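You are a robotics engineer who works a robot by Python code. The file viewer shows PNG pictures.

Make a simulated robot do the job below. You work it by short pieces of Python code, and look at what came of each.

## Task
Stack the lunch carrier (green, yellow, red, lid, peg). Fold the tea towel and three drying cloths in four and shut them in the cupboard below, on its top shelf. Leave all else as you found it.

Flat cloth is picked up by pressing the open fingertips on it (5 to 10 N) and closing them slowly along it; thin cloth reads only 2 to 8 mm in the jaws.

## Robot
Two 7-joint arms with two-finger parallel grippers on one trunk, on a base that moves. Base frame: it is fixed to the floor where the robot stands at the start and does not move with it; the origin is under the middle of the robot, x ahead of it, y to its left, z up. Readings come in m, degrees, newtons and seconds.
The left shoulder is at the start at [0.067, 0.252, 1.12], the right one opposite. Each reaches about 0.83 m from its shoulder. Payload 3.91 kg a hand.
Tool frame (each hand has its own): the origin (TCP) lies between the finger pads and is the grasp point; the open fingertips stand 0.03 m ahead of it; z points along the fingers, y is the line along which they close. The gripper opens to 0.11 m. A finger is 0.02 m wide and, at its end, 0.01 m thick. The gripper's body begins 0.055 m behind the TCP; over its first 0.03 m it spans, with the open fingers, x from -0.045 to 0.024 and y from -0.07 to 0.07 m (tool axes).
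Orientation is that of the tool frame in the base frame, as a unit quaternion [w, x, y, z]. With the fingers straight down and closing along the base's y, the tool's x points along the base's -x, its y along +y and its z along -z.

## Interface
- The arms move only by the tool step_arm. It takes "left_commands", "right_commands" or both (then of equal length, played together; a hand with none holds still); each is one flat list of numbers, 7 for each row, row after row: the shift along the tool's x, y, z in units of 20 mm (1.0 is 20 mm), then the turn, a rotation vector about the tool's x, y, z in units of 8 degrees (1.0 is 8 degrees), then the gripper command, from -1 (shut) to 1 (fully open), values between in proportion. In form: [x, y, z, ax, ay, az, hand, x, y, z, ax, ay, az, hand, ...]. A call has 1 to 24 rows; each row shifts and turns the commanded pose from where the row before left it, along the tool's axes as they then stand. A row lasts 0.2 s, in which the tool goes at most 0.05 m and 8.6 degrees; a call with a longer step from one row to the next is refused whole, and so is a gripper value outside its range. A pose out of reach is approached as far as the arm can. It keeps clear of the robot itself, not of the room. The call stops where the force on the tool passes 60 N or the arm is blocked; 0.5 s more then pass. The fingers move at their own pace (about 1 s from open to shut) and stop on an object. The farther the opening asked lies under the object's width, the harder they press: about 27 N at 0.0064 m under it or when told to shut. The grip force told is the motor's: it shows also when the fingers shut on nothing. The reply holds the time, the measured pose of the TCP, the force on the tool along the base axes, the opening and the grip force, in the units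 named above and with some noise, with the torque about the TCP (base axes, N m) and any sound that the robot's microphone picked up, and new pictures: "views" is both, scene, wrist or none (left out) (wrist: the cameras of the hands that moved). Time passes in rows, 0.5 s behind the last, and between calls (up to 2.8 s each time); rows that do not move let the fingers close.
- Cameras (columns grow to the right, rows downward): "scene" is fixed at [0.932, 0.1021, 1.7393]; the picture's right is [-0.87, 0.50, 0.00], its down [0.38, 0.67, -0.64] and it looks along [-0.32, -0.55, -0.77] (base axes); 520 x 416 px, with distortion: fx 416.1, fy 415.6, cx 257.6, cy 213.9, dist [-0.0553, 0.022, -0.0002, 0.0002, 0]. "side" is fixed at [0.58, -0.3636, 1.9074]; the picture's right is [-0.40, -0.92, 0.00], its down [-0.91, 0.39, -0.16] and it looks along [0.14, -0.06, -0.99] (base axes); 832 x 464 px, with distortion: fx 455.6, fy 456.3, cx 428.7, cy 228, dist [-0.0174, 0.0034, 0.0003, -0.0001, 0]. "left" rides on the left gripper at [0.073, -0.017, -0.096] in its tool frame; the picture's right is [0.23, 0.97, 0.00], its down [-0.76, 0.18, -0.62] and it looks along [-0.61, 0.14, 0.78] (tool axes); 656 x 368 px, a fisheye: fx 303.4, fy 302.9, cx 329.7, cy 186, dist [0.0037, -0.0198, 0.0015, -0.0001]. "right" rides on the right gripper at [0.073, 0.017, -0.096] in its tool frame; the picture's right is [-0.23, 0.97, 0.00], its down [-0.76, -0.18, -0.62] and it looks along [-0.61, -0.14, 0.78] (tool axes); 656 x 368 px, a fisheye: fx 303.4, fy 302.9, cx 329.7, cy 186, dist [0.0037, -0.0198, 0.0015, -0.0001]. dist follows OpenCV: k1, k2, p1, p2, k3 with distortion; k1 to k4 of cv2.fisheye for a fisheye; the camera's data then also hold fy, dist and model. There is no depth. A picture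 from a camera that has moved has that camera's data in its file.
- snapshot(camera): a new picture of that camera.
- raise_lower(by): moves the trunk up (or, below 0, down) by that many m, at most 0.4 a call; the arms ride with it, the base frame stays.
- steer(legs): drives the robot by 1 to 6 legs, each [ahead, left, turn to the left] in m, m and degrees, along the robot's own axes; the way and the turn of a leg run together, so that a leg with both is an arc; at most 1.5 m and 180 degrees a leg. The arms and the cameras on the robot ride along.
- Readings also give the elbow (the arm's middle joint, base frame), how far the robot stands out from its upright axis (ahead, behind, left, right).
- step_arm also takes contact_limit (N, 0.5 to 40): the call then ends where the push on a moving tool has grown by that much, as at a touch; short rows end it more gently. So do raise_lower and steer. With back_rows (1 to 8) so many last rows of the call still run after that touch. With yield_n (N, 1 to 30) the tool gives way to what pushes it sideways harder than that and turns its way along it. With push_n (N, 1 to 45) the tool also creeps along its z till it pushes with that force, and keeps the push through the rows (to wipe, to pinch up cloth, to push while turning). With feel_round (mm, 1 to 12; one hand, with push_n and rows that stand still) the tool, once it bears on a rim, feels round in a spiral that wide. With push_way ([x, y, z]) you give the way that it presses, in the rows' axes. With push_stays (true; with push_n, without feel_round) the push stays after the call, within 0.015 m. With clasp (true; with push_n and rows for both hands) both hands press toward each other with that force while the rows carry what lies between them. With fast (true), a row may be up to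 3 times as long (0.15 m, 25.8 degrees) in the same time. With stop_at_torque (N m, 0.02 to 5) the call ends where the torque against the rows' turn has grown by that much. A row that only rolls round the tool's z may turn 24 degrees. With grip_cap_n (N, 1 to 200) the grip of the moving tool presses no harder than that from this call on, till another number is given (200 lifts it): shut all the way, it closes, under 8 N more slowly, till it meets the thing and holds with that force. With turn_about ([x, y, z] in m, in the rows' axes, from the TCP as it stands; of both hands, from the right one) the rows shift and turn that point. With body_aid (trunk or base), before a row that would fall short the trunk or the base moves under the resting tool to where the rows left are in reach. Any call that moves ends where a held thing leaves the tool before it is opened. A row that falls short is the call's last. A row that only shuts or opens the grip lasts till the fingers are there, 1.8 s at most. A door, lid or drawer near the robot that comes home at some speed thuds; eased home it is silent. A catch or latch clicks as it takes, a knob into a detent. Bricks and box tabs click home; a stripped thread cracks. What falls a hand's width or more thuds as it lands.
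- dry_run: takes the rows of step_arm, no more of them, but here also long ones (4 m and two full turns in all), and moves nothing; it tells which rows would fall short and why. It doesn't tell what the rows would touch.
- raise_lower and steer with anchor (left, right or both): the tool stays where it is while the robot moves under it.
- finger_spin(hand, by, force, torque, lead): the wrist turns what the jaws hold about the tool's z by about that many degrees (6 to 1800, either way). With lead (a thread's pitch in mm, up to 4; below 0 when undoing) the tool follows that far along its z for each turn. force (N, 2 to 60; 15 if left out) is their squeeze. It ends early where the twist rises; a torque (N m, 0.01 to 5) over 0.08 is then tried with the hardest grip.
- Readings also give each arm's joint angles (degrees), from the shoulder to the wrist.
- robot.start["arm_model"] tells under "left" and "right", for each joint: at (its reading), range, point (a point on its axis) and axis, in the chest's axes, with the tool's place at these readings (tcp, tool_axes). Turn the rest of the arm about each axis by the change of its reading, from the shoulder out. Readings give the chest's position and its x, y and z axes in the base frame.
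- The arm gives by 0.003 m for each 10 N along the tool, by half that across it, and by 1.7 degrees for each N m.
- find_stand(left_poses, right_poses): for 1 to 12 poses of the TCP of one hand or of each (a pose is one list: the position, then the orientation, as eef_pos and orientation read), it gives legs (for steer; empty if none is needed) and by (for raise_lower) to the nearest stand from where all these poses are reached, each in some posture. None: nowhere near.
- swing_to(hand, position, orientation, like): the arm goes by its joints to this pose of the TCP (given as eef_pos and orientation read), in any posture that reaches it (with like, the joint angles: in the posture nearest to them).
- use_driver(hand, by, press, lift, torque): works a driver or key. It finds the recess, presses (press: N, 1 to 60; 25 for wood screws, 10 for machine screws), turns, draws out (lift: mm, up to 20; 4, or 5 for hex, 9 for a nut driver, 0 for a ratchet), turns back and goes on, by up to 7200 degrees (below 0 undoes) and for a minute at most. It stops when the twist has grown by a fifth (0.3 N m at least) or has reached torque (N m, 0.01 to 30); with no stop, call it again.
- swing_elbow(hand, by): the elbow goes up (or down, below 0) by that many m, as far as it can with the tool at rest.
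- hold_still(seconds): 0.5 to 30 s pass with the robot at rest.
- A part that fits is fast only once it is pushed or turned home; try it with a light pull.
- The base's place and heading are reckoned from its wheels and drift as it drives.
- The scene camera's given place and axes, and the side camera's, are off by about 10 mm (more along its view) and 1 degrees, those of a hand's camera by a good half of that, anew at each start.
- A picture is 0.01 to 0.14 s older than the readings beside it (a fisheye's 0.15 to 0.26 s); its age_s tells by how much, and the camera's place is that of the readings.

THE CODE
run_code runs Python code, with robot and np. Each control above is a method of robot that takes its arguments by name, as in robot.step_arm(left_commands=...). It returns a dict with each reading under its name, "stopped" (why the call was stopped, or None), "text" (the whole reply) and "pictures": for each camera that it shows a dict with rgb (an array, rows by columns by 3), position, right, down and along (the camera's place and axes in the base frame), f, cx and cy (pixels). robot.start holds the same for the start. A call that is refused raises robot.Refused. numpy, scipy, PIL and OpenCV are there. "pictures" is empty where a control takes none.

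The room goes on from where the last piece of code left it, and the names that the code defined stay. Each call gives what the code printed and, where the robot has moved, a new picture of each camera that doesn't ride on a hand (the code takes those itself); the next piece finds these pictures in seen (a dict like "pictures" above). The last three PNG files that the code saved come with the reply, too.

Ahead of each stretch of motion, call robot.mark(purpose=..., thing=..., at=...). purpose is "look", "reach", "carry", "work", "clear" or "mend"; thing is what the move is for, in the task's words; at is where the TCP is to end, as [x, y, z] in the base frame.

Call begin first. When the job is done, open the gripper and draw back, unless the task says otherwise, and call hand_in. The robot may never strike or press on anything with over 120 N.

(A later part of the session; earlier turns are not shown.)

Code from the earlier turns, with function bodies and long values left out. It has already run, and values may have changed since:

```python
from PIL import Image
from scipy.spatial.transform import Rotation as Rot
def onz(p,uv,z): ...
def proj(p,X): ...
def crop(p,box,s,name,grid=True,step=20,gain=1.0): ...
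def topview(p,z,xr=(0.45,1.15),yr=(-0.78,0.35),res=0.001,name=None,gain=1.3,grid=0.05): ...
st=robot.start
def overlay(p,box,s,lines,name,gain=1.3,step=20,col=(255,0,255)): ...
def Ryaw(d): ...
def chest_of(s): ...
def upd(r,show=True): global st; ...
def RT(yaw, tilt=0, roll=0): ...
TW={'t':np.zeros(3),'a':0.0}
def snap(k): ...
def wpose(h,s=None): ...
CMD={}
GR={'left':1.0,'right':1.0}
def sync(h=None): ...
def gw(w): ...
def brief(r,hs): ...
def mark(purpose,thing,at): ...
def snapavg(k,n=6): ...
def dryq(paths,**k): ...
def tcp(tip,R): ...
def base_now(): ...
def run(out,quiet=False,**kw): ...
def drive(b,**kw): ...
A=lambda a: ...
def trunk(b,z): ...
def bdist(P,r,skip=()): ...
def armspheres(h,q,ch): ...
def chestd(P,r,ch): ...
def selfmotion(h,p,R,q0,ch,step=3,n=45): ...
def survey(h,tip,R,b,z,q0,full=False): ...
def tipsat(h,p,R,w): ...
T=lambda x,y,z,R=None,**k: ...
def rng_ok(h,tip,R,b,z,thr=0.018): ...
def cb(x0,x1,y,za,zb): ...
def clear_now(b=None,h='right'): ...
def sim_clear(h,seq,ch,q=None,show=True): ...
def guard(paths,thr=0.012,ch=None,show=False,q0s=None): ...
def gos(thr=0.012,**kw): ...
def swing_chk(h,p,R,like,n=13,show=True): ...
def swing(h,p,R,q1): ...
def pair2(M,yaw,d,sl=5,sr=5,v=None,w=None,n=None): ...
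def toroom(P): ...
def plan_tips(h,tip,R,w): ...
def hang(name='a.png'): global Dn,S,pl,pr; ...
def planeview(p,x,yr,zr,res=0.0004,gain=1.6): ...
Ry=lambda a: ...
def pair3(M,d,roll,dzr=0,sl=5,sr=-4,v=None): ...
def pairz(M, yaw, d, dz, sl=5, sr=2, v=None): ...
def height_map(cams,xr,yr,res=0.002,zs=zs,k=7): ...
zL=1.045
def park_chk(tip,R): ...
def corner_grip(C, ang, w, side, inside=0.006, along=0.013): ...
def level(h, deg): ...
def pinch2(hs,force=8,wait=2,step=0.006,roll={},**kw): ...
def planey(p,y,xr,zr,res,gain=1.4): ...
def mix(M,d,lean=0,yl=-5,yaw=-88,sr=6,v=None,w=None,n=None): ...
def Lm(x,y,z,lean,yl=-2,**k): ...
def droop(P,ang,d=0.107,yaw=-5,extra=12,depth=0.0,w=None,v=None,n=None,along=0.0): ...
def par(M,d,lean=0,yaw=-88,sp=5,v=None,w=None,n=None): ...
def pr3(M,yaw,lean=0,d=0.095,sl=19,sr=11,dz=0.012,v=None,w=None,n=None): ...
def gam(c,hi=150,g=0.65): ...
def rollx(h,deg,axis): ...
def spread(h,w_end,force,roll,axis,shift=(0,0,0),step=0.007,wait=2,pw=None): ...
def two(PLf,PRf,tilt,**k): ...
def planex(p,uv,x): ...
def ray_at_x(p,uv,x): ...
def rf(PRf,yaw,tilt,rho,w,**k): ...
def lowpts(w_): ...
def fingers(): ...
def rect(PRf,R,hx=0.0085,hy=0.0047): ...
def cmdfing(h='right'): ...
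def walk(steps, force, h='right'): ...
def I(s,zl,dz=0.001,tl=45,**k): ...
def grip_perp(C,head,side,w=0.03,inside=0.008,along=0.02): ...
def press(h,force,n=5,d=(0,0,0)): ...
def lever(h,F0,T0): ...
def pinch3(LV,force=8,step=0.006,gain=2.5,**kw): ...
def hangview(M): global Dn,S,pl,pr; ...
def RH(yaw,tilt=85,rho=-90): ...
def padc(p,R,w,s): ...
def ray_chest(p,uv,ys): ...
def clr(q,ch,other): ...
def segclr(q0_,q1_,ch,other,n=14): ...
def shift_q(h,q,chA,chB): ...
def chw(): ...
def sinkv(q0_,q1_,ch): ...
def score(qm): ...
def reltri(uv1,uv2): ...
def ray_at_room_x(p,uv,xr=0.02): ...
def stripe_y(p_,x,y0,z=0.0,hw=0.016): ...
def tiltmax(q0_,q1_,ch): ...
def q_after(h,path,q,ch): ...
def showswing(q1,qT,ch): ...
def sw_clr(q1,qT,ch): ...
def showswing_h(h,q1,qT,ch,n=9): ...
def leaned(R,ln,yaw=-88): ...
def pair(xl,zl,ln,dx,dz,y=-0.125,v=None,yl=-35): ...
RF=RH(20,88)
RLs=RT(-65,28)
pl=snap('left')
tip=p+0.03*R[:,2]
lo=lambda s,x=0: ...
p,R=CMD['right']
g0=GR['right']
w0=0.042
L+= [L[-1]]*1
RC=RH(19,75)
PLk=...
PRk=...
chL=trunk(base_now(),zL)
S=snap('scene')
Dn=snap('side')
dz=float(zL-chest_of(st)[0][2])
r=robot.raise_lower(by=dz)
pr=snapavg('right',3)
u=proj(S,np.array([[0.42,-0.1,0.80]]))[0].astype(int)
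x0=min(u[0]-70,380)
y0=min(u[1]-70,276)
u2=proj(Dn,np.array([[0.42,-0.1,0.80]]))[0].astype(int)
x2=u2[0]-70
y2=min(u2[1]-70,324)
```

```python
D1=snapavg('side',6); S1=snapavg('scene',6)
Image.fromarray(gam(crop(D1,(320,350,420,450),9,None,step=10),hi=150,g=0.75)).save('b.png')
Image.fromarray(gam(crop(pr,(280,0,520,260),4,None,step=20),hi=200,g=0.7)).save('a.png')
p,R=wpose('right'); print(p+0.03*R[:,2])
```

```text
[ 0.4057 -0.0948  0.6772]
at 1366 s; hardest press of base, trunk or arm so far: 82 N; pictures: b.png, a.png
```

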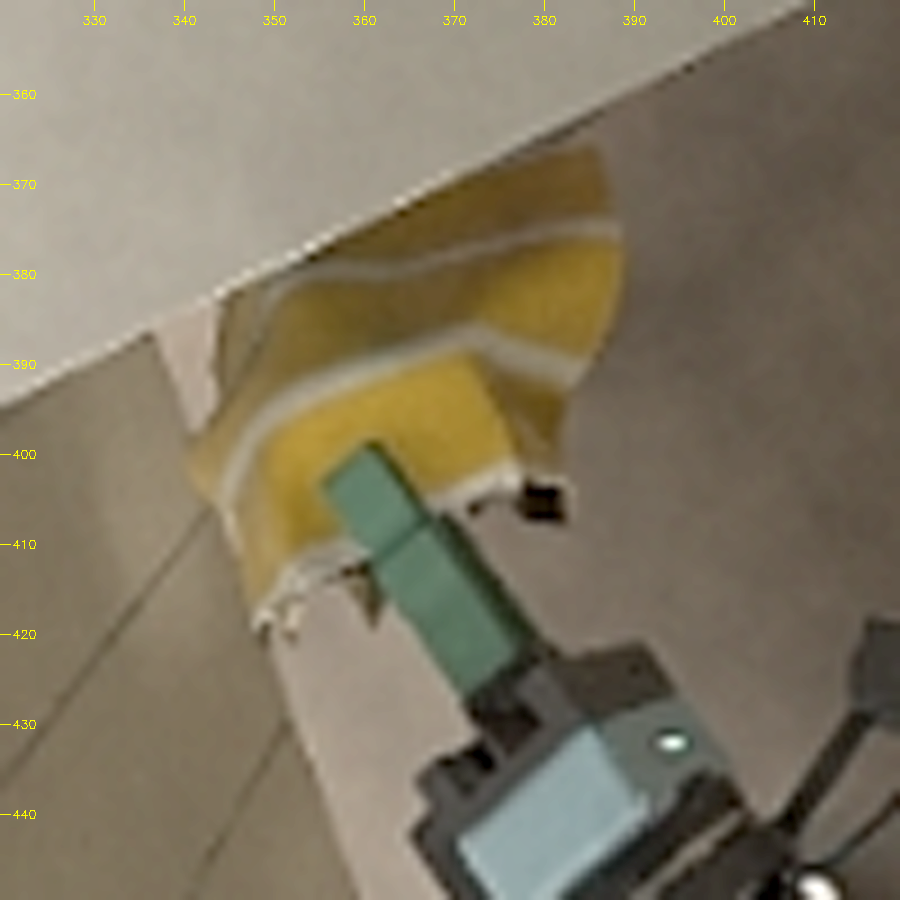

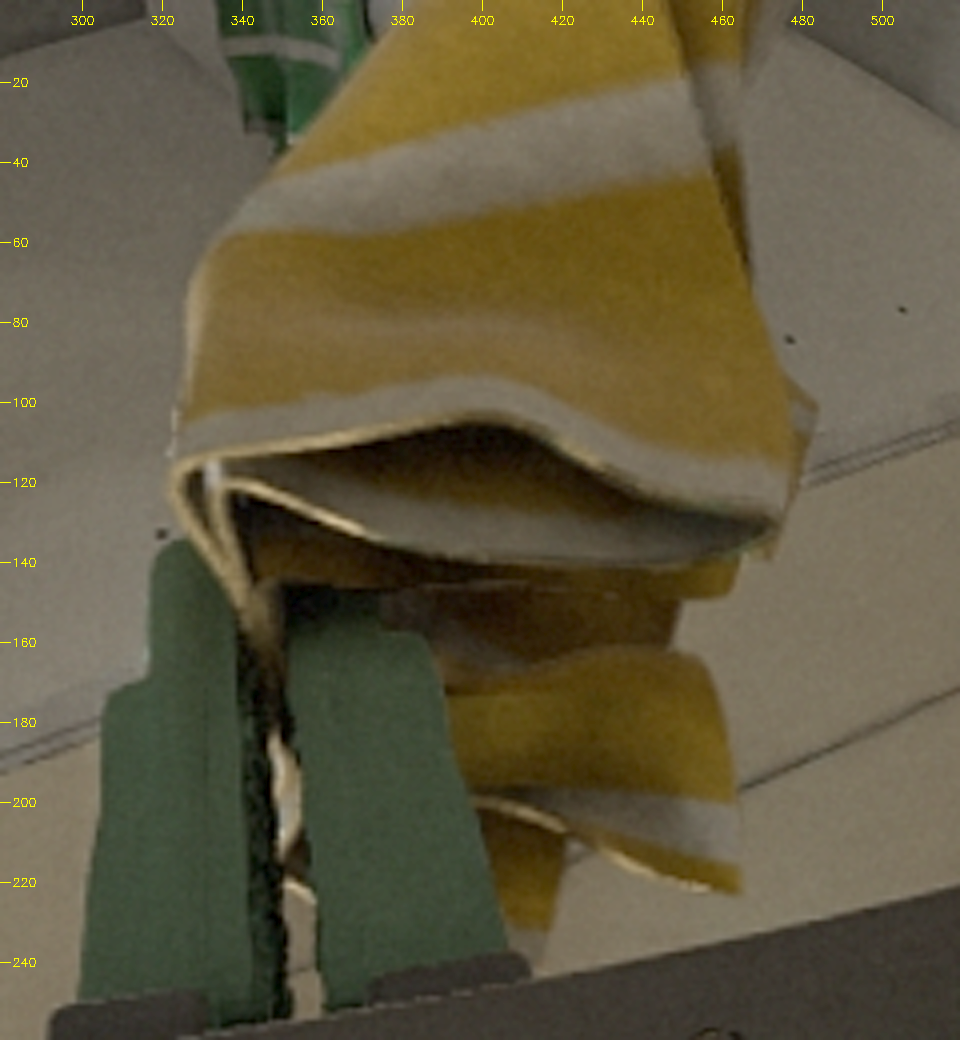

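```python
PI=[T(0.50,-0.048,0.668,RC),T(0.566,-0.03,0.66,RC),T(0.568,-0.03,0.62,RC,v=0.08),T(0.556,-0.03,0.575,RC,v=0.07)]
PIe=[T(0.552,-0.03,0.54,RC,v=0.06),T(0.56,-0.03,0.50,RC,w=0.075),T(0.615,-0.03,0.495,RC,w=0.075)]
print(guard({'right':PI+PIe},None,ch=chw(),show=True)); print(dryq({'right':PI+PIe}))
assert guard({'right':PI},0.02,ch=chw())
mark('carry','yellow drying cloth',PIe[0]['p'])
r=gos(right=PI,v=0.15)
pr=snapavg('right',3)
shelf=[[(0.563+(y+0.02)*-0.04,y,z) for y in np.linspace(-0.3,0.066,16)] for z in (0.523,0.503)]+[[(x,0.066,0.523) for x in np.linspace(0.56,0.9,12)]]
Image.fromarray(gam(overlay(pr,(180,0,560,260),4,shelf,None,gain=1.0,step=50),hi=200,g=0.7)).save('a.png')
```

```text
right 0 [ 0.473 -0.057  0.676] min 0.100 door14 [ 57  11 -72  97 -46 -62 -13] elbow [ 0.23 -0.42  0.73] err 0.000
   right 1 [ 0.539 -0.039  0.668] min 0.085 door14 [ 63   6 -69  84 -43 -55 -10] elbow [ 0.26 -0.39  0.75] err 0.000
   right 2 [ 0.541 -0.039  0.628] min 0.084 lwall14 [ 62   4 -70  75 -49 -51  -3] elbow [ 0.25 -0.38  0.74] err 0.000
   right 3 [ 0.529 -0.039  0.583] min 0.084 door14 [ 60   2 -72  66 -57 -48   7] elbow [ 0.24 -0.37  0.74] err 0.000
   right 4 [ 0.525 -0.039  0.548] min 0.082 shelf13 [ 60  -1 -73  57 -63 -47  17] elbow [ 0.24 -0.35  0.74] err 0.000
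   right 5 [ 0.533 -0.039  0.508] min 0.067 shelf14 [ 62  -8 -77  37 -72 -44  33] elbow [ 0.24 -0.31  0.75] err 0.000
   right 6 [ 0.588 -0.039  0.503] min 0.023 shelf12 [ 71 -14 -90  19 -67 -40  49] elbow [ 0.26 -0.27  0.78] err 0.012
(np.float64(0.023011566307447634), 'right6shelf12')
right hand would fall short: row 20, 21 (row 20: the arm is stretched; short by 0.017 m and 0.0 degrees; the last pose is in reach with the trunk moved by -0.1 m)
clearance 0.084 right3door14
right pos [ 0.5275 -0.0396  0.5815] z [ 0.91  0.31 -0.26] y [-0.25 -0.08 -0.96] w 0.0039 gf 18.8 F [-2.2, -1.5, -3.4] T [0.22, -0.51, 0.11] q [ 60   2 -71  67 -56 -48   6] elbow [0.2359, -0.3467, 0.7381]
  > right joints allow a turn about the tool's z of: [180.0, -220.0]
  > hardest press of base, trunk or arm so far: 82 N
  > stops so far: 2
at 1370 s; hardest press of base, trunk or arm so far: 82 N; pictures: scene, side, a.png
```

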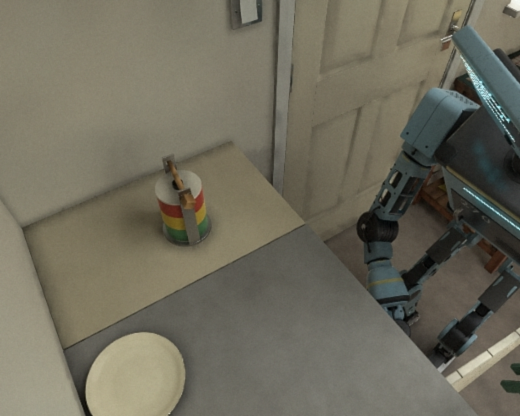

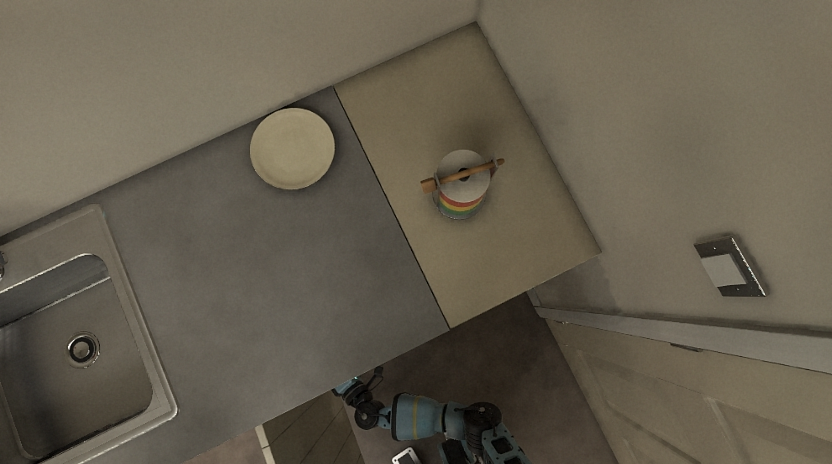

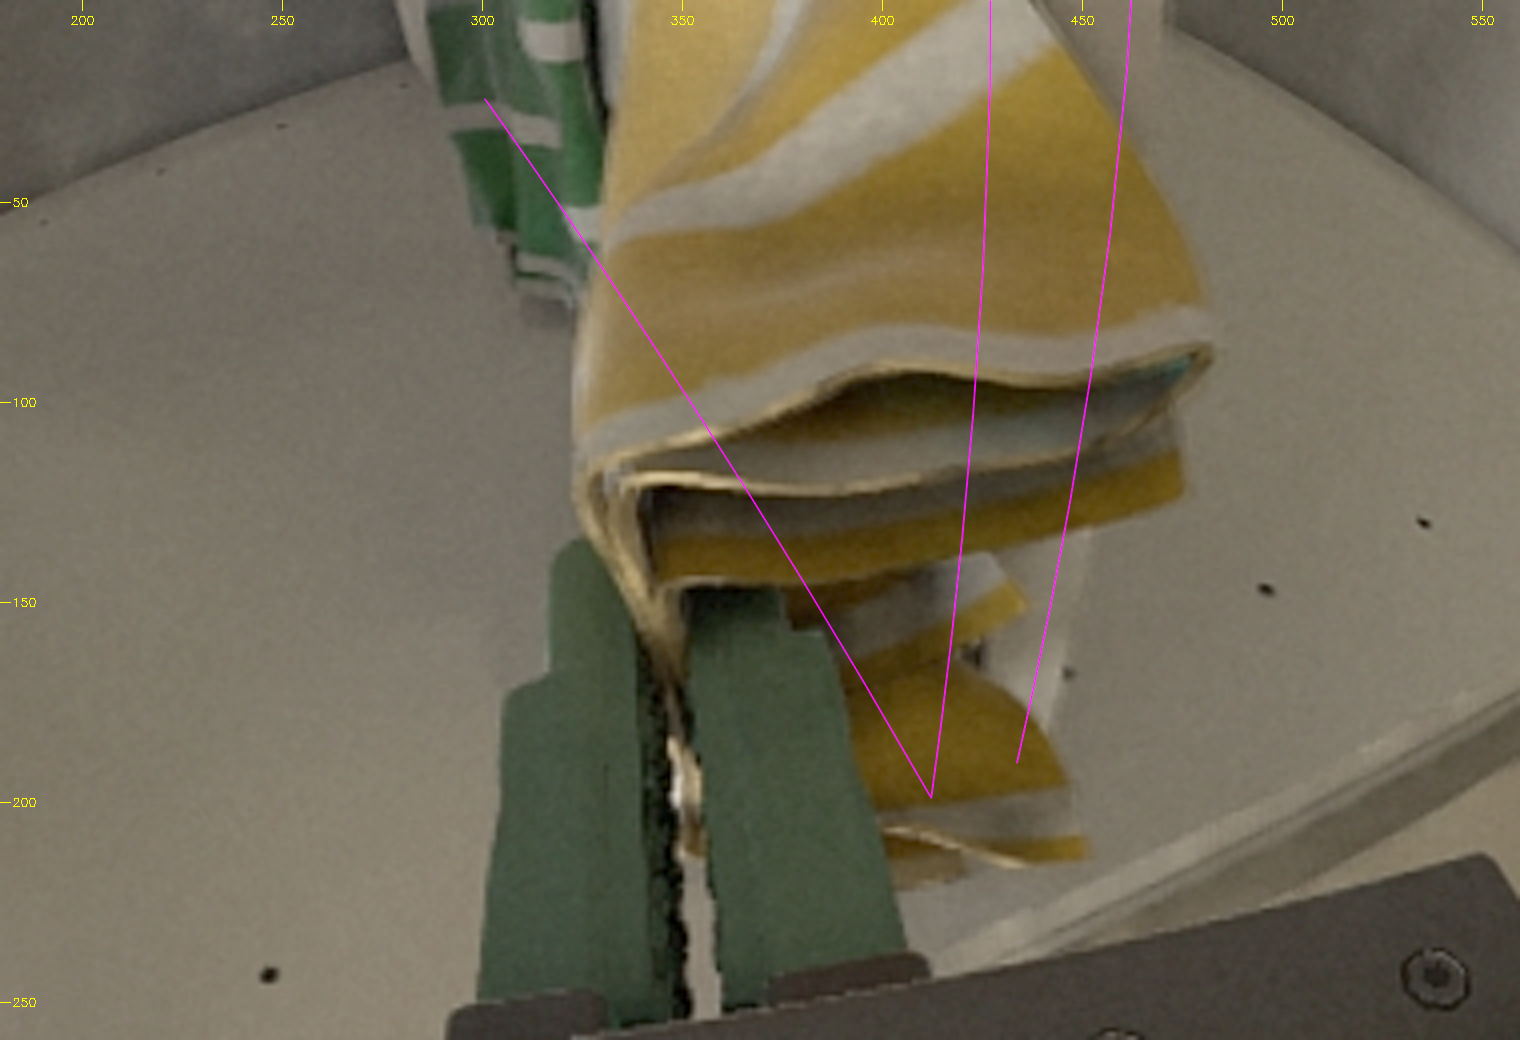

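```python
RD=RH(19,62)
def upt(x,y,z,R,w,**k):
    # waypoint given by the upper pad's tip
    return T(*(np.array([x,y,z])+R[:,1]*w/2),R,w=w,**k)
PJ=[T(0.550,-0.03,0.54,RD,v=0.05)]
PK=[upt(0.562,-0.026,0.54,RD,0.028),upt(0.577,-0.022,0.54,RD,0.075),upt(0.577,-0.022,0.528,RD,0.075),upt(0.617,-0.022,0.528,RD,0.075),upt(0.617,-0.022,0.56,RD,0.10)]
print(guard({'right':PJ+PK},None,ch=chw(),show=True)); print(dryq({'right':PJ+PK}))
r=gos(right=PJ,v=0.1,contact_limit=6)
pr=snapavg('right',3)
Image.fromarray(gam(overlay(pr,(180,0,560,260),4,shelf,None,gain=1.0,step=50),hi=200,g=0.7)).save('a.png')
```

```text
right 0 [ 0.525 -0.039  0.554] min 0.079 door14 [ 60   1 -69  66 -38 -47  -8] elbow [ 0.24 -0.36  0.74] err 0.000
   right 1 [ 0.531 -0.037  0.542] min 0.076 lwall14 [ 61  -1 -69  61 -40 -45  -5] elbow [ 0.24 -0.35  0.74] err 0.000
   right 2 [ 0.535 -0.036  0.521] min 0.071 shelf14 [ 62  -3 -69  53 -45 -41   1] elbow [ 0.24 -0.33  0.75] err 0.000
   right 3 [ 0.535 -0.036  0.509] min 0.063 shelf14 [ 62  -5 -70  49 -48 -40   4] elbow [ 0.24 -0.33  0.75] err 0.000
   right 4 [ 0.575 -0.036  0.509] min 0.031 shelf13 [ 67  -9 -69  36 -50 -33  11] elbow [ 0.26 -0.3   0.77] err 0.000
   right 5 [ 0.57  -0.038  0.53 ] min 0.035 shelf13 [ 65  -5 -68  48 -43 -37   0] elbow [ 0.26 -0.32  0.76] err 0.000
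(np.float64(0.031256708454456765), 'right4shelf13')
every row is in reach
clearance 0.072 right0door14
right pos [ 0.5244 -0.0381  0.553 ] z [ 0.84  0.28 -0.47] y [-0.45 -0.15 -0.88] w 0.0039 gf 18.9 F [-2.2, -1.8, -2.6] T [0.27, -0.52, 0.14] q [ 60   1 -69  66 -38 -48  -8] elbow [0.2389, -0.339, 0.74]
  > right joints allow a turn about the tool's z of: [100.0, -220.0]
  > hardest press of base, trunk or arm so far: 82 N
  > stops so far: 2
at 1372 s; hardest press of base, trunk or arm so far: 82 N; pictures: scene, side, a.png
```

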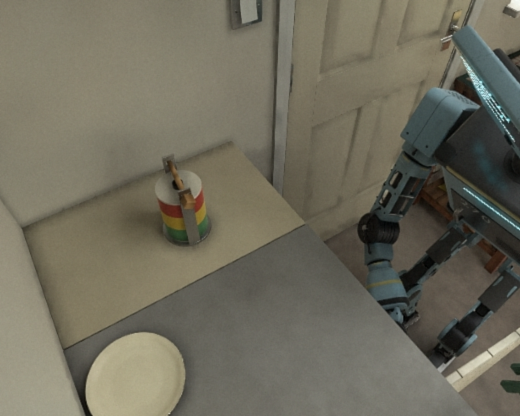

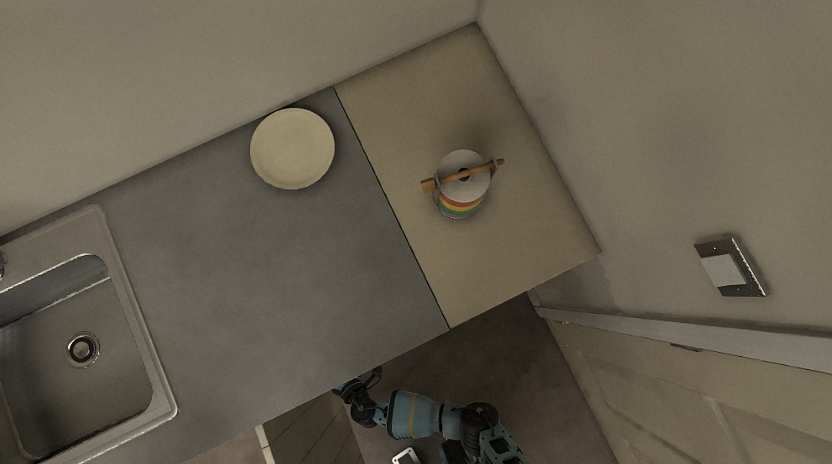

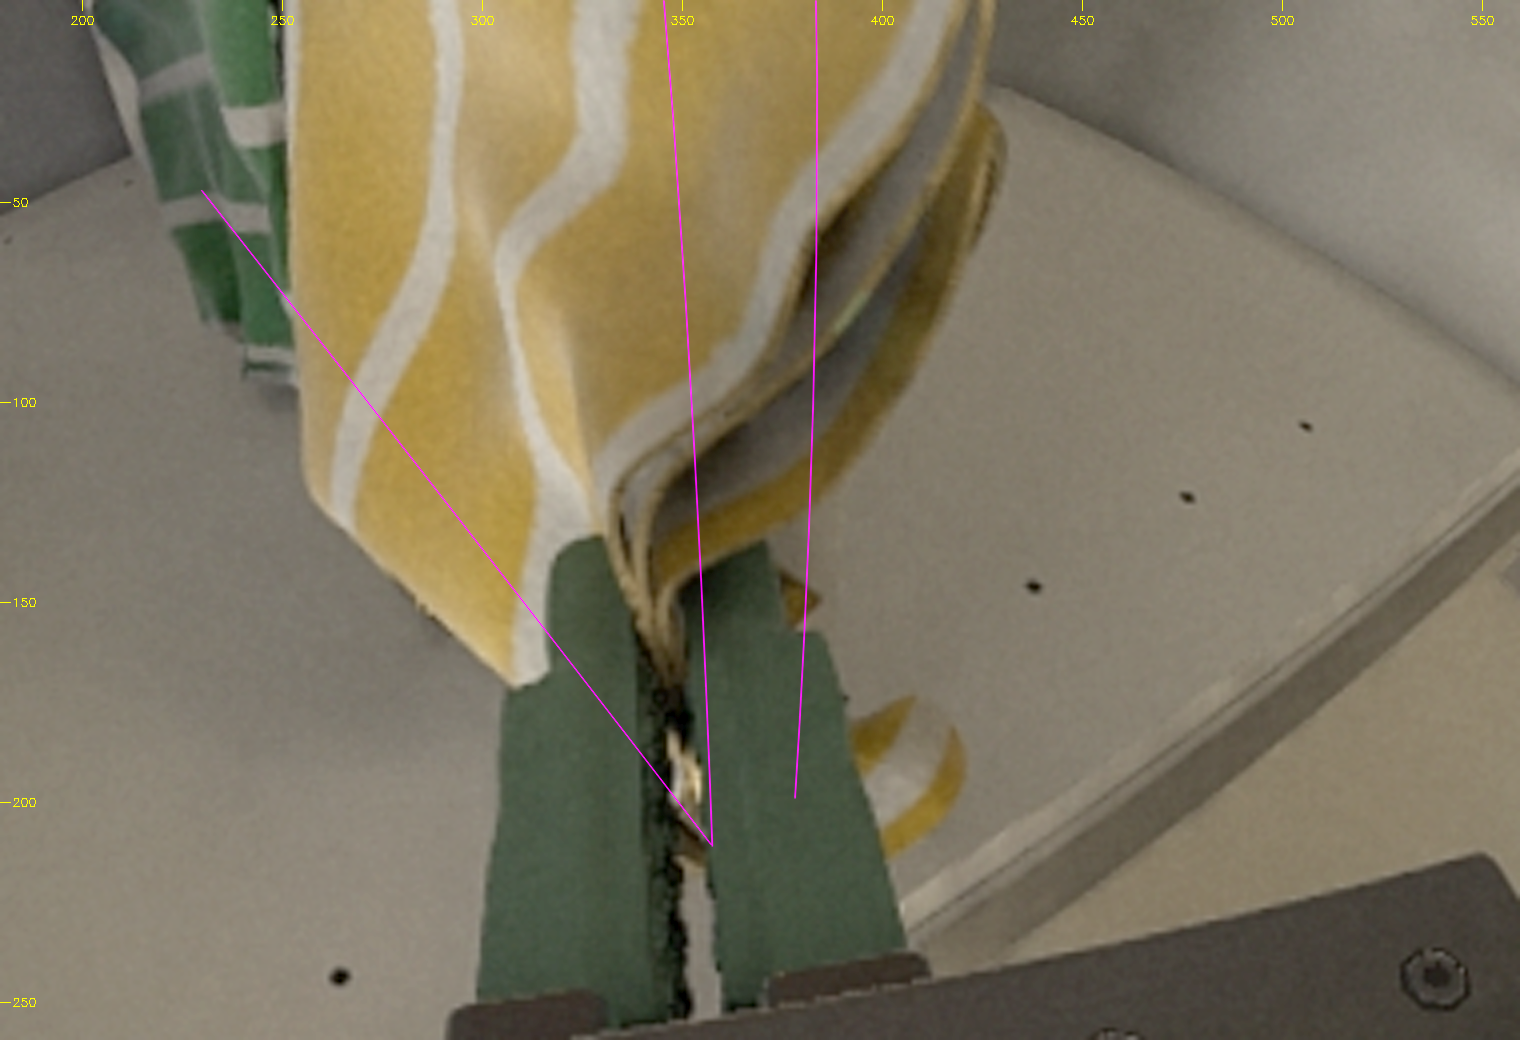

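```python
PK=[upt(0.559,-0.027,0.540,RD,0.03,n=3),upt(0.570,-0.024,0.539,RD,0.075,n=5),upt(0.579,-0.023,0.533,RD,0.075,n=2)]
mark('work','yellow drying cloth',upt(0.617,-0.022,0.528,RD,0.075)['p'])
F0=np.array(st['right_ft_force'])
r=gos(right=PK,v=0.06,contact_limit=8,smooth=False)
pr=snapavg('right',3)
Image.fromarray(gam(overlay(pr,(150,0,560,260),4,shelf,None,gain=1.0,step=50),hi=200,g=0.7)).save('a.png')
print(np.array(st['right_ft_force'])-F0)
```

```text
clearance 0.065 right2shelf14
right pos [ 0.5365 -0.0367  0.5129] z [ 0.84  0.29 -0.47] y [-0.44 -0.15 -0.88] w 0.0755 gf 0.6 F [-2.7, -1.7, -1.4] T [0.27, -0.58, 0.11] q [ 62  -4 -69  51 -47 -40   3] elbow [0.239, -0.3099, 0.7459]
  > right joints allow a turn about the tool's z of: [130.0, -220.0]
  > hardest press of base, trunk or arm so far: 82 N
  > stops so far: 2
[-0.5  0.1  1.2]
at 1375 s; hardest press of base, trunk or arm so far: 82 N; pictures: scene, side, a.png
```

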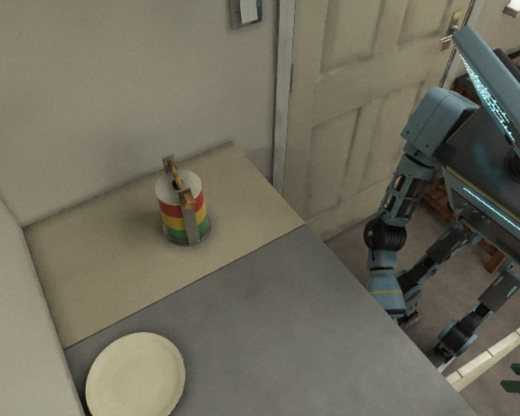

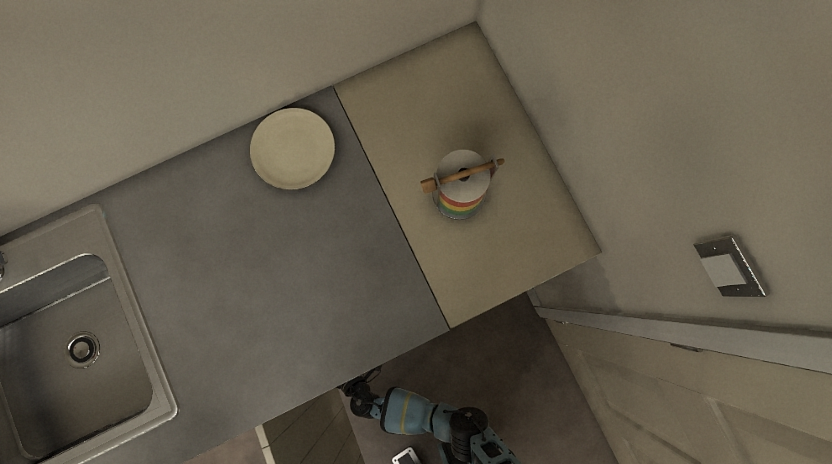

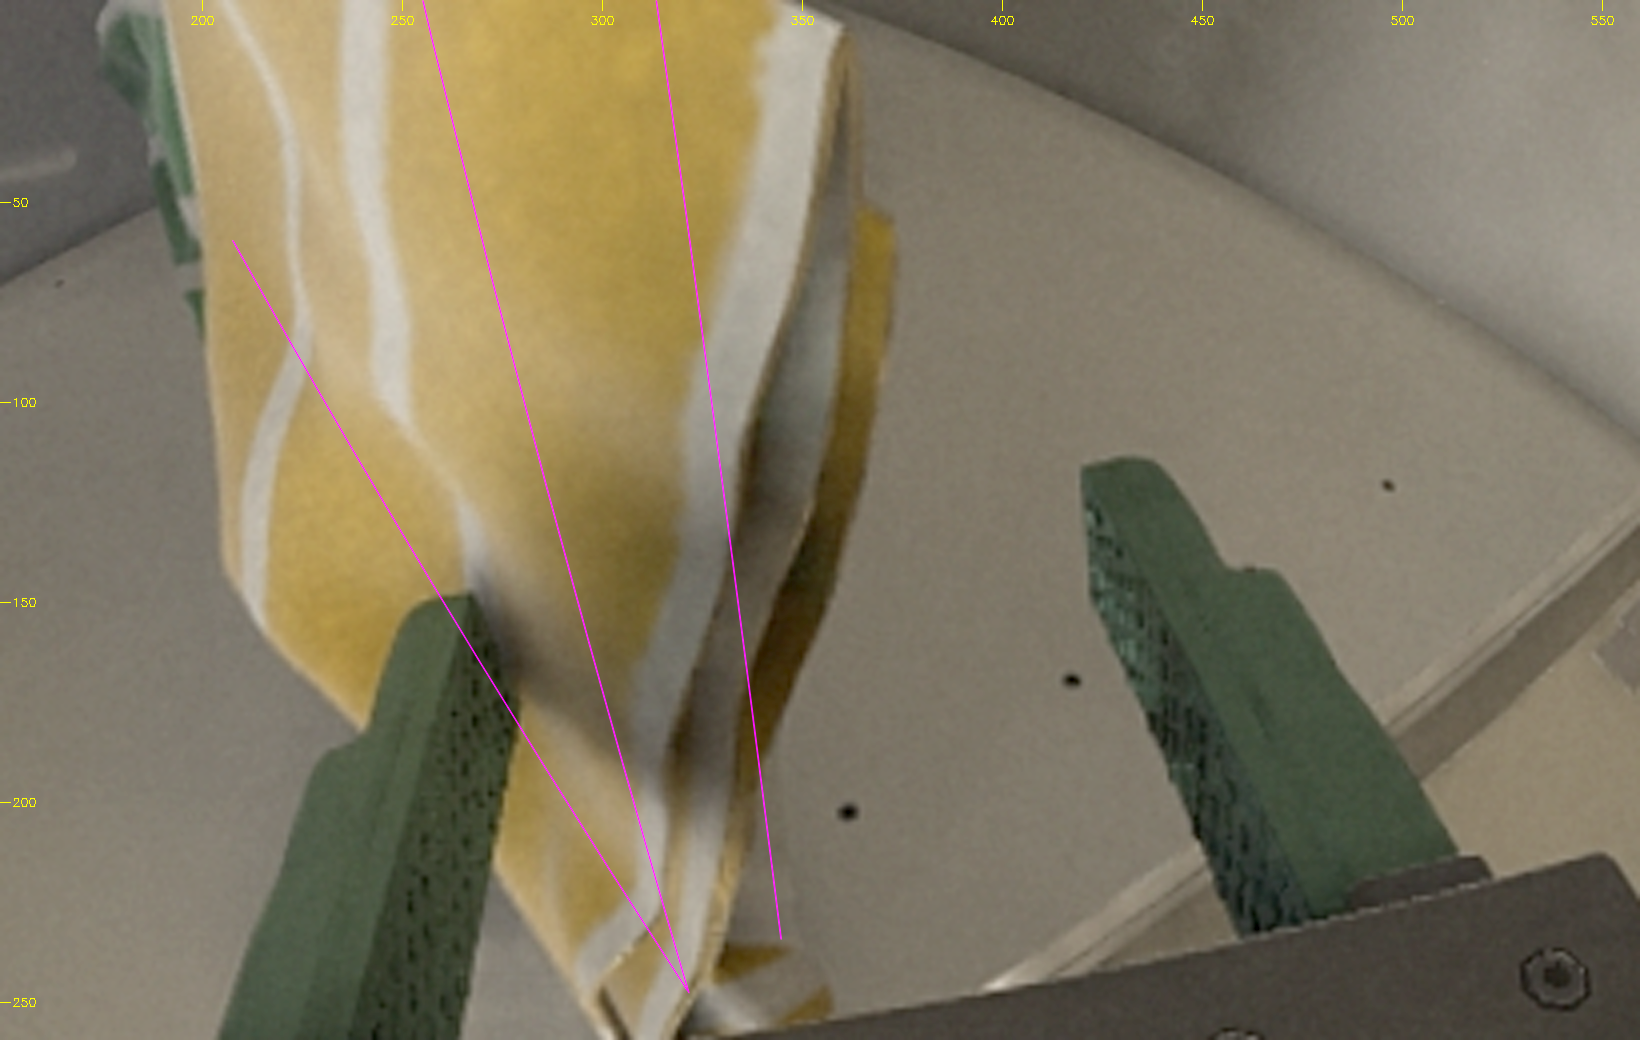

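```python
p,R=CMD['right']; g=GR['right']; dd=Ryaw(-TW['a'])@np.array([0.038,0.0,0])
L=[(p,R,g)]*3+[(p+dd*k/7,R,g) for k in range(1,8)]
r=run({'right':L},push_n=1,push_way=list(map(float,R.T@[0,0,-1.])))
pr=snapavg('right',3)
Image.fromarray(gam(overlay(pr,(100,0,520,270),4,shelf,None,gain=1.0,step=50),hi=200,g=0.7)).save('a.png')
print(np.array(st['right_ft_force'])-F0)
```

```text
right pos [ 0.5738 -0.0367  0.5116] z [ 0.84  0.29 -0.46] y [-0.44 -0.14 -0.89] w 0.0759 gf 2.1 F [-3.6, -1.5, 1.8] T [0.35, -0.74, 0.15] q [ 66  -8 -68  38 -50 -34   9] elbow [0.2581, -0.284, 0.7651]
  > right joints allow a turn about the tool's z of: [150.0, -220.0]
  > hardest press of base, trunk or arm so far: 82 N
  > stops so far: 2
[-1.4  0.3  4.4]
at 1377 s; hardest press of base, trunk or arm so far: 82 N; pictures: scene, side, a.png
```

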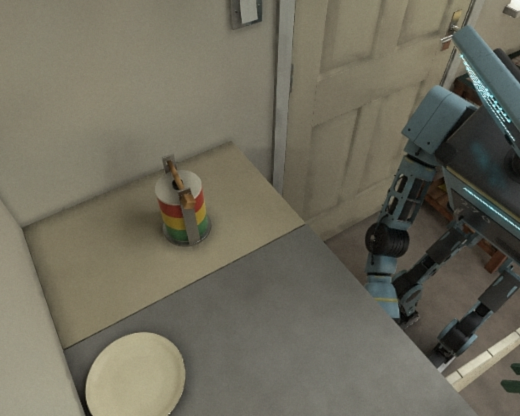

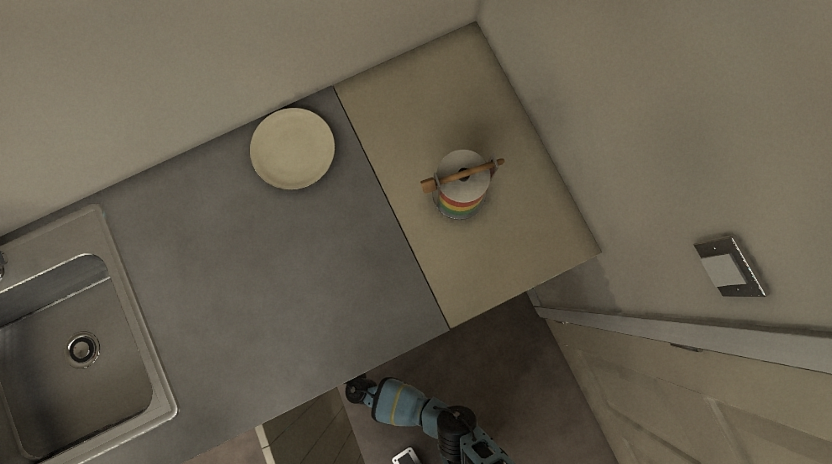

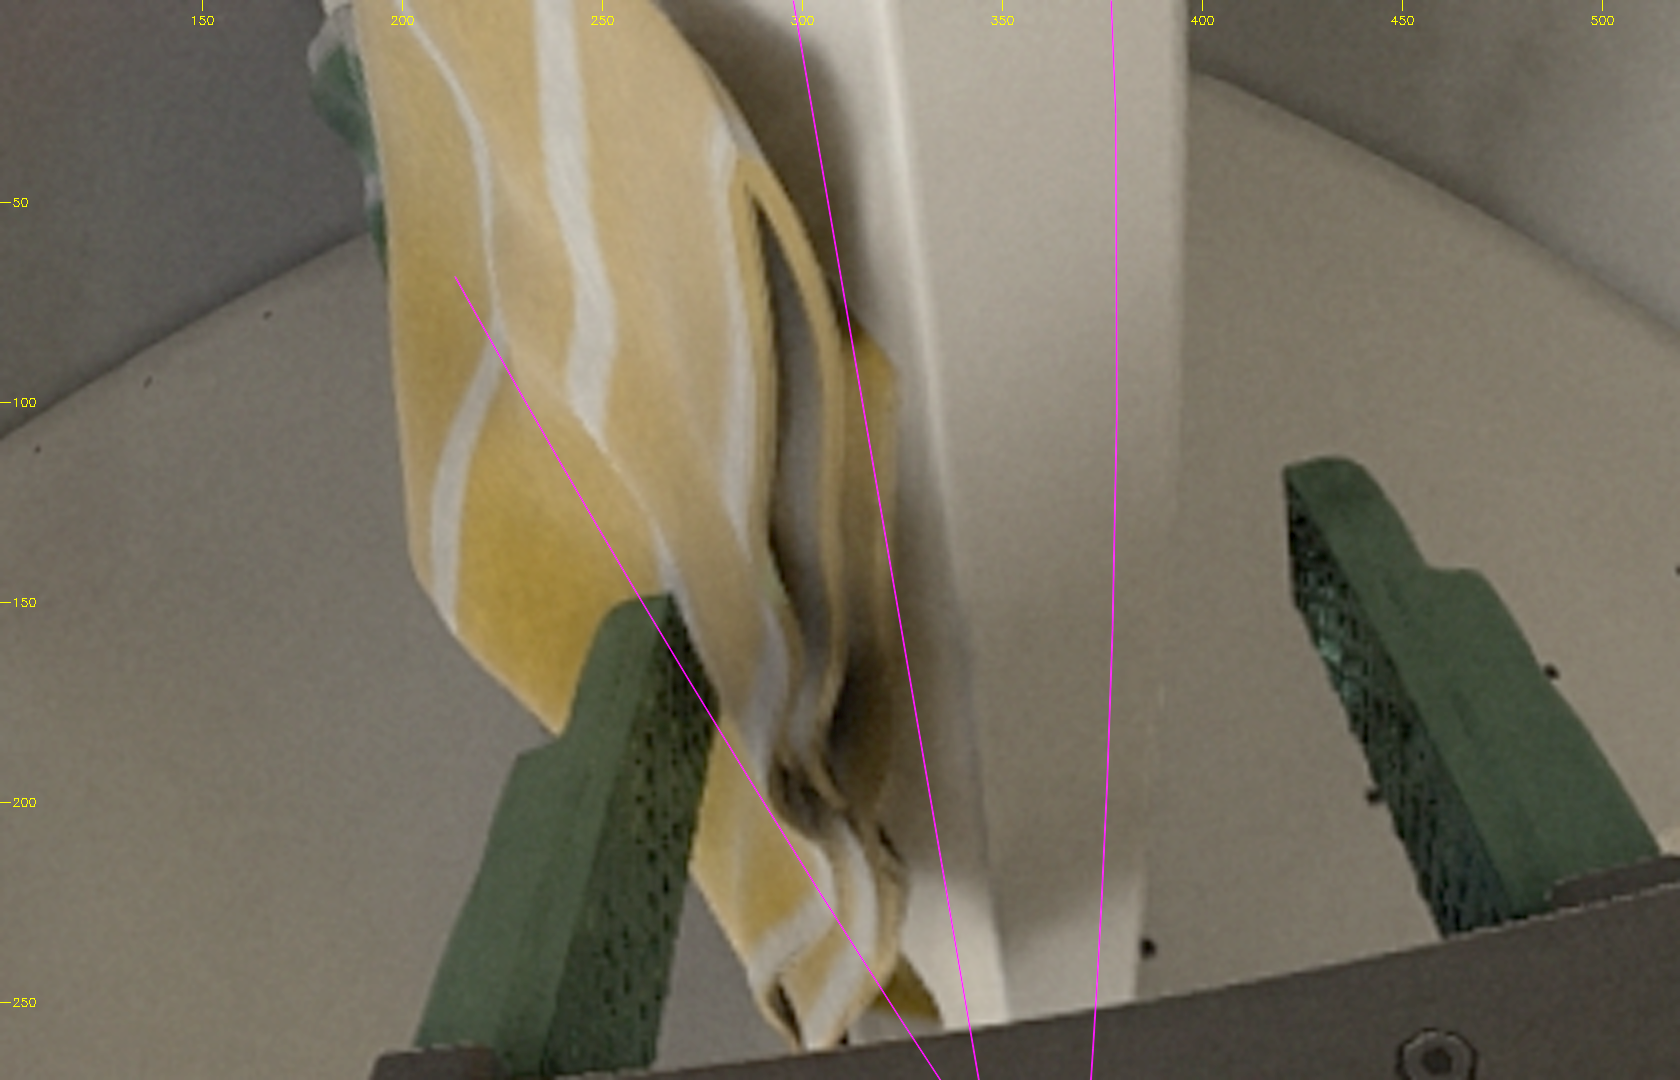

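```python
sync()
RV=RT(10,48); Rm=Rot.from_matrix([RD,RV]).mean().as_matrix()
PO=[upt(0.616,-0.023,0.553,RD,0.10,n=3),upt(0.56,-0.04,0.565,RD,0.10,v=0.1)]
PO2=[T(0.495,-0.09,0.575,Rm,w=0.085),T(0.49,-0.14,0.635,RV,w=0.074)]
print(guard({'right':PO+PO2},None,ch=chw(),show=True)); print(dryq({'right':PO+PO2}))
mark('clear','yellow drying cloth',PO2[-1]['p'])
r=gos(right=PO+PO2,v=0.15)
pr=snapavg('right',5); Image.fromarray(gam(crop(pr,(0,0,656,300),3,None,step=50),hi=200,g=0.75)).save('a.png')
topview(pr,0.53,(0.52,0.95),(-0.36,0.09),0.0005,'b.png',gain=1.5);
```

```text
right 0 [ 0.569 -0.039  0.523] min 0.036 shelf13 [ 65  -6 -67  45 -45 -36   2] elbow [ 0.26 -0.32  0.76] err 0.000
   right 1 [ 0.513 -0.056  0.535] min 0.068 shelf13 [ 57   3 -68  66 -42 -46  -6] elbow [ 0.23 -0.37  0.73] err 0.000
   right 2 [ 0.47  -0.095  0.592] min 0.104 door13 [ 43   4 -53  91 -38 -59  15] elbow [ 0.16 -0.39  0.71] err 0.000
   right 3 [ 0.468 -0.144  0.655] min 0.112 door13 [ 34  -2 -36 109 -27 -69  32] elbow [ 0.11 -0.37  0.7 ] err 0.000
(np.float64(0.03565712876550695), 'right0shelf13')
every row is in reach
clearance 0.037 right0shelf13
right pos [ 0.4689 -0.1441  0.6557] z [ 0.73  0.13 -0.67] y [-0.18  0.98 -0.  ] w 0.0729 gf 0.0 F [-2.0, -1.9, -3.2] T [0.24, -0.49, 0.17] q [ 34  -3 -35 110 -26 -70  31] elbow [0.107, -0.348, 0.7021]
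  > right joints allow a turn about the tool's z of: [20.0, -320.0]
  > hardest press of base, trunk or arm so far: 82 N
  > stops so far: 2
at 1382 s; hardest press of base, trunk or arm so far: 82 N; pictures: scene, side, a.png, b.png
```

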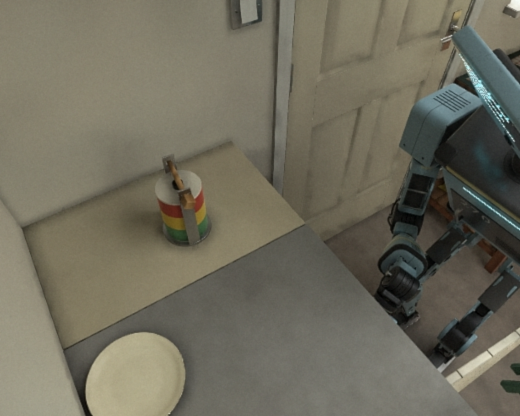

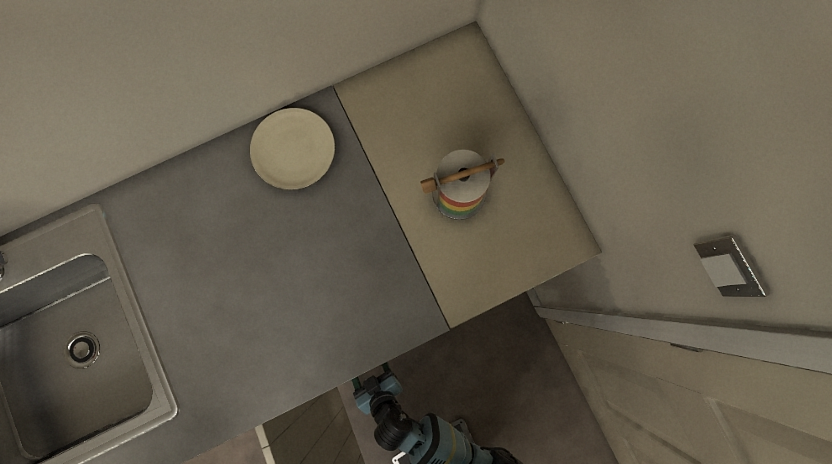

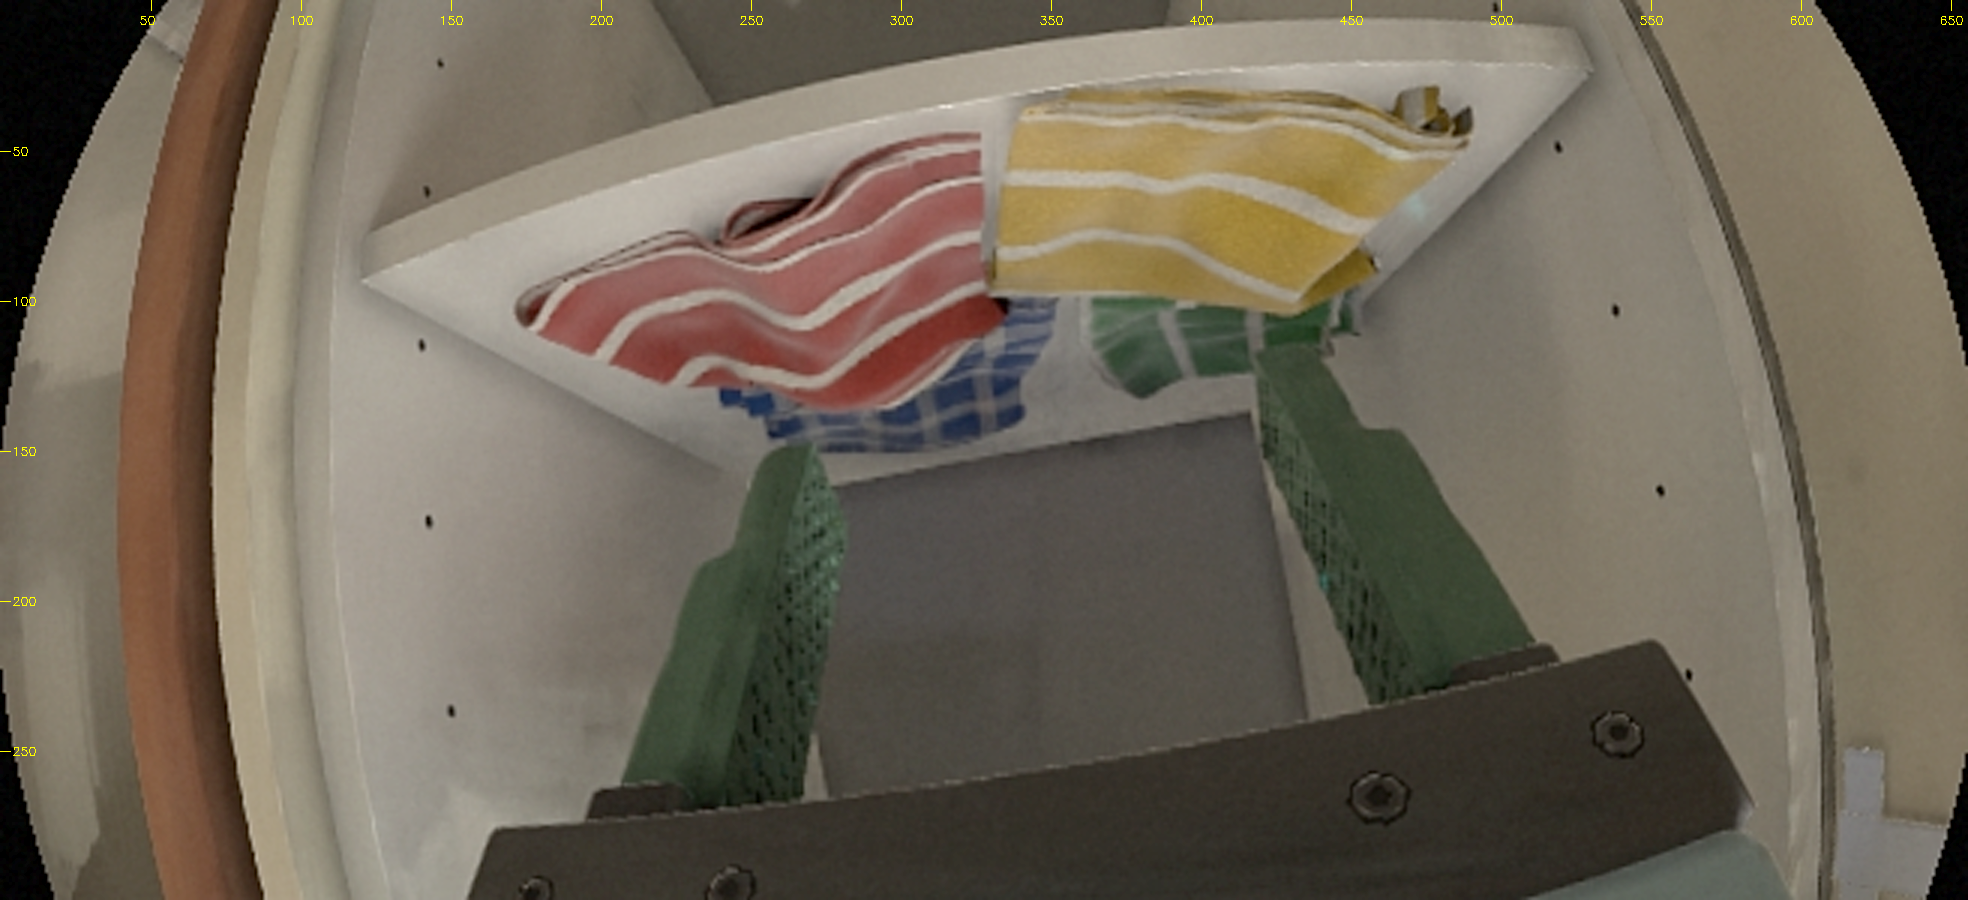

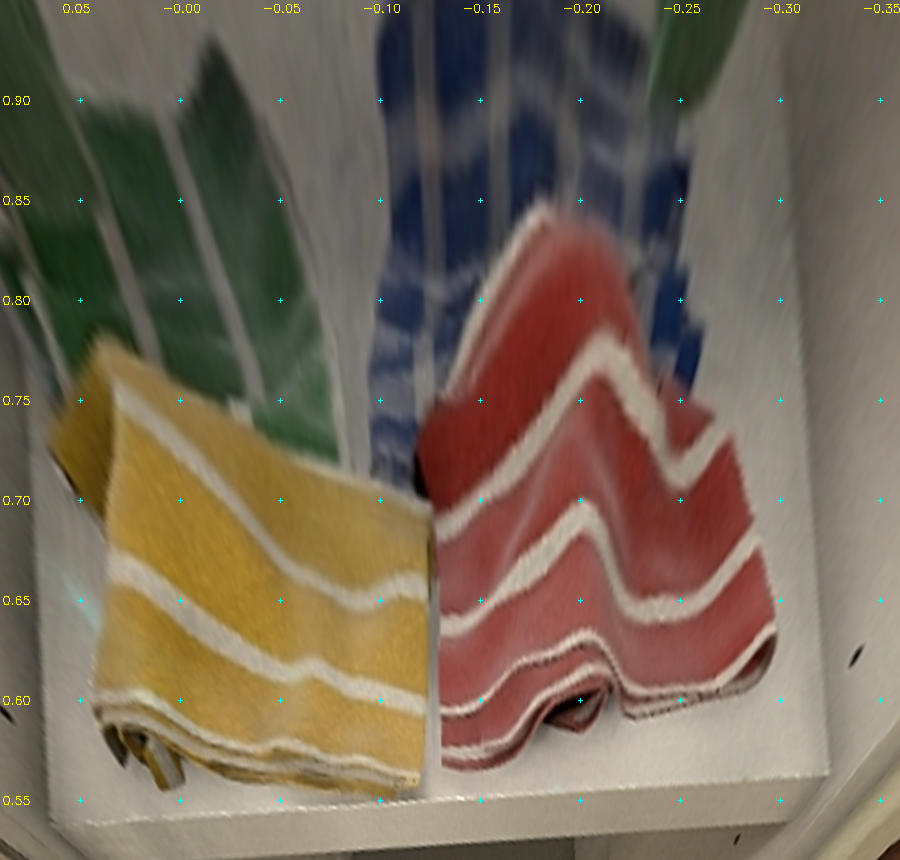

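```python
prV=snapavg('right',10)
def flip(im): return np.ascontiguousarray(im[::-1,::-1])
Image.fromarray(flip(gam(crop(prV,(320,15,510,135),10,None,step=1000),hi=210,g=0.8))).save('a.png')
Image.fromarray(flip(gam(crop(prV,(160,30,350,155),10,None,step=1000),hi=210,g=0.8))).save('b.png')
```

```text
at 1382 s; hardest press of base, trunk or arm so far: 82 N; pictures: a.png, b.png
```

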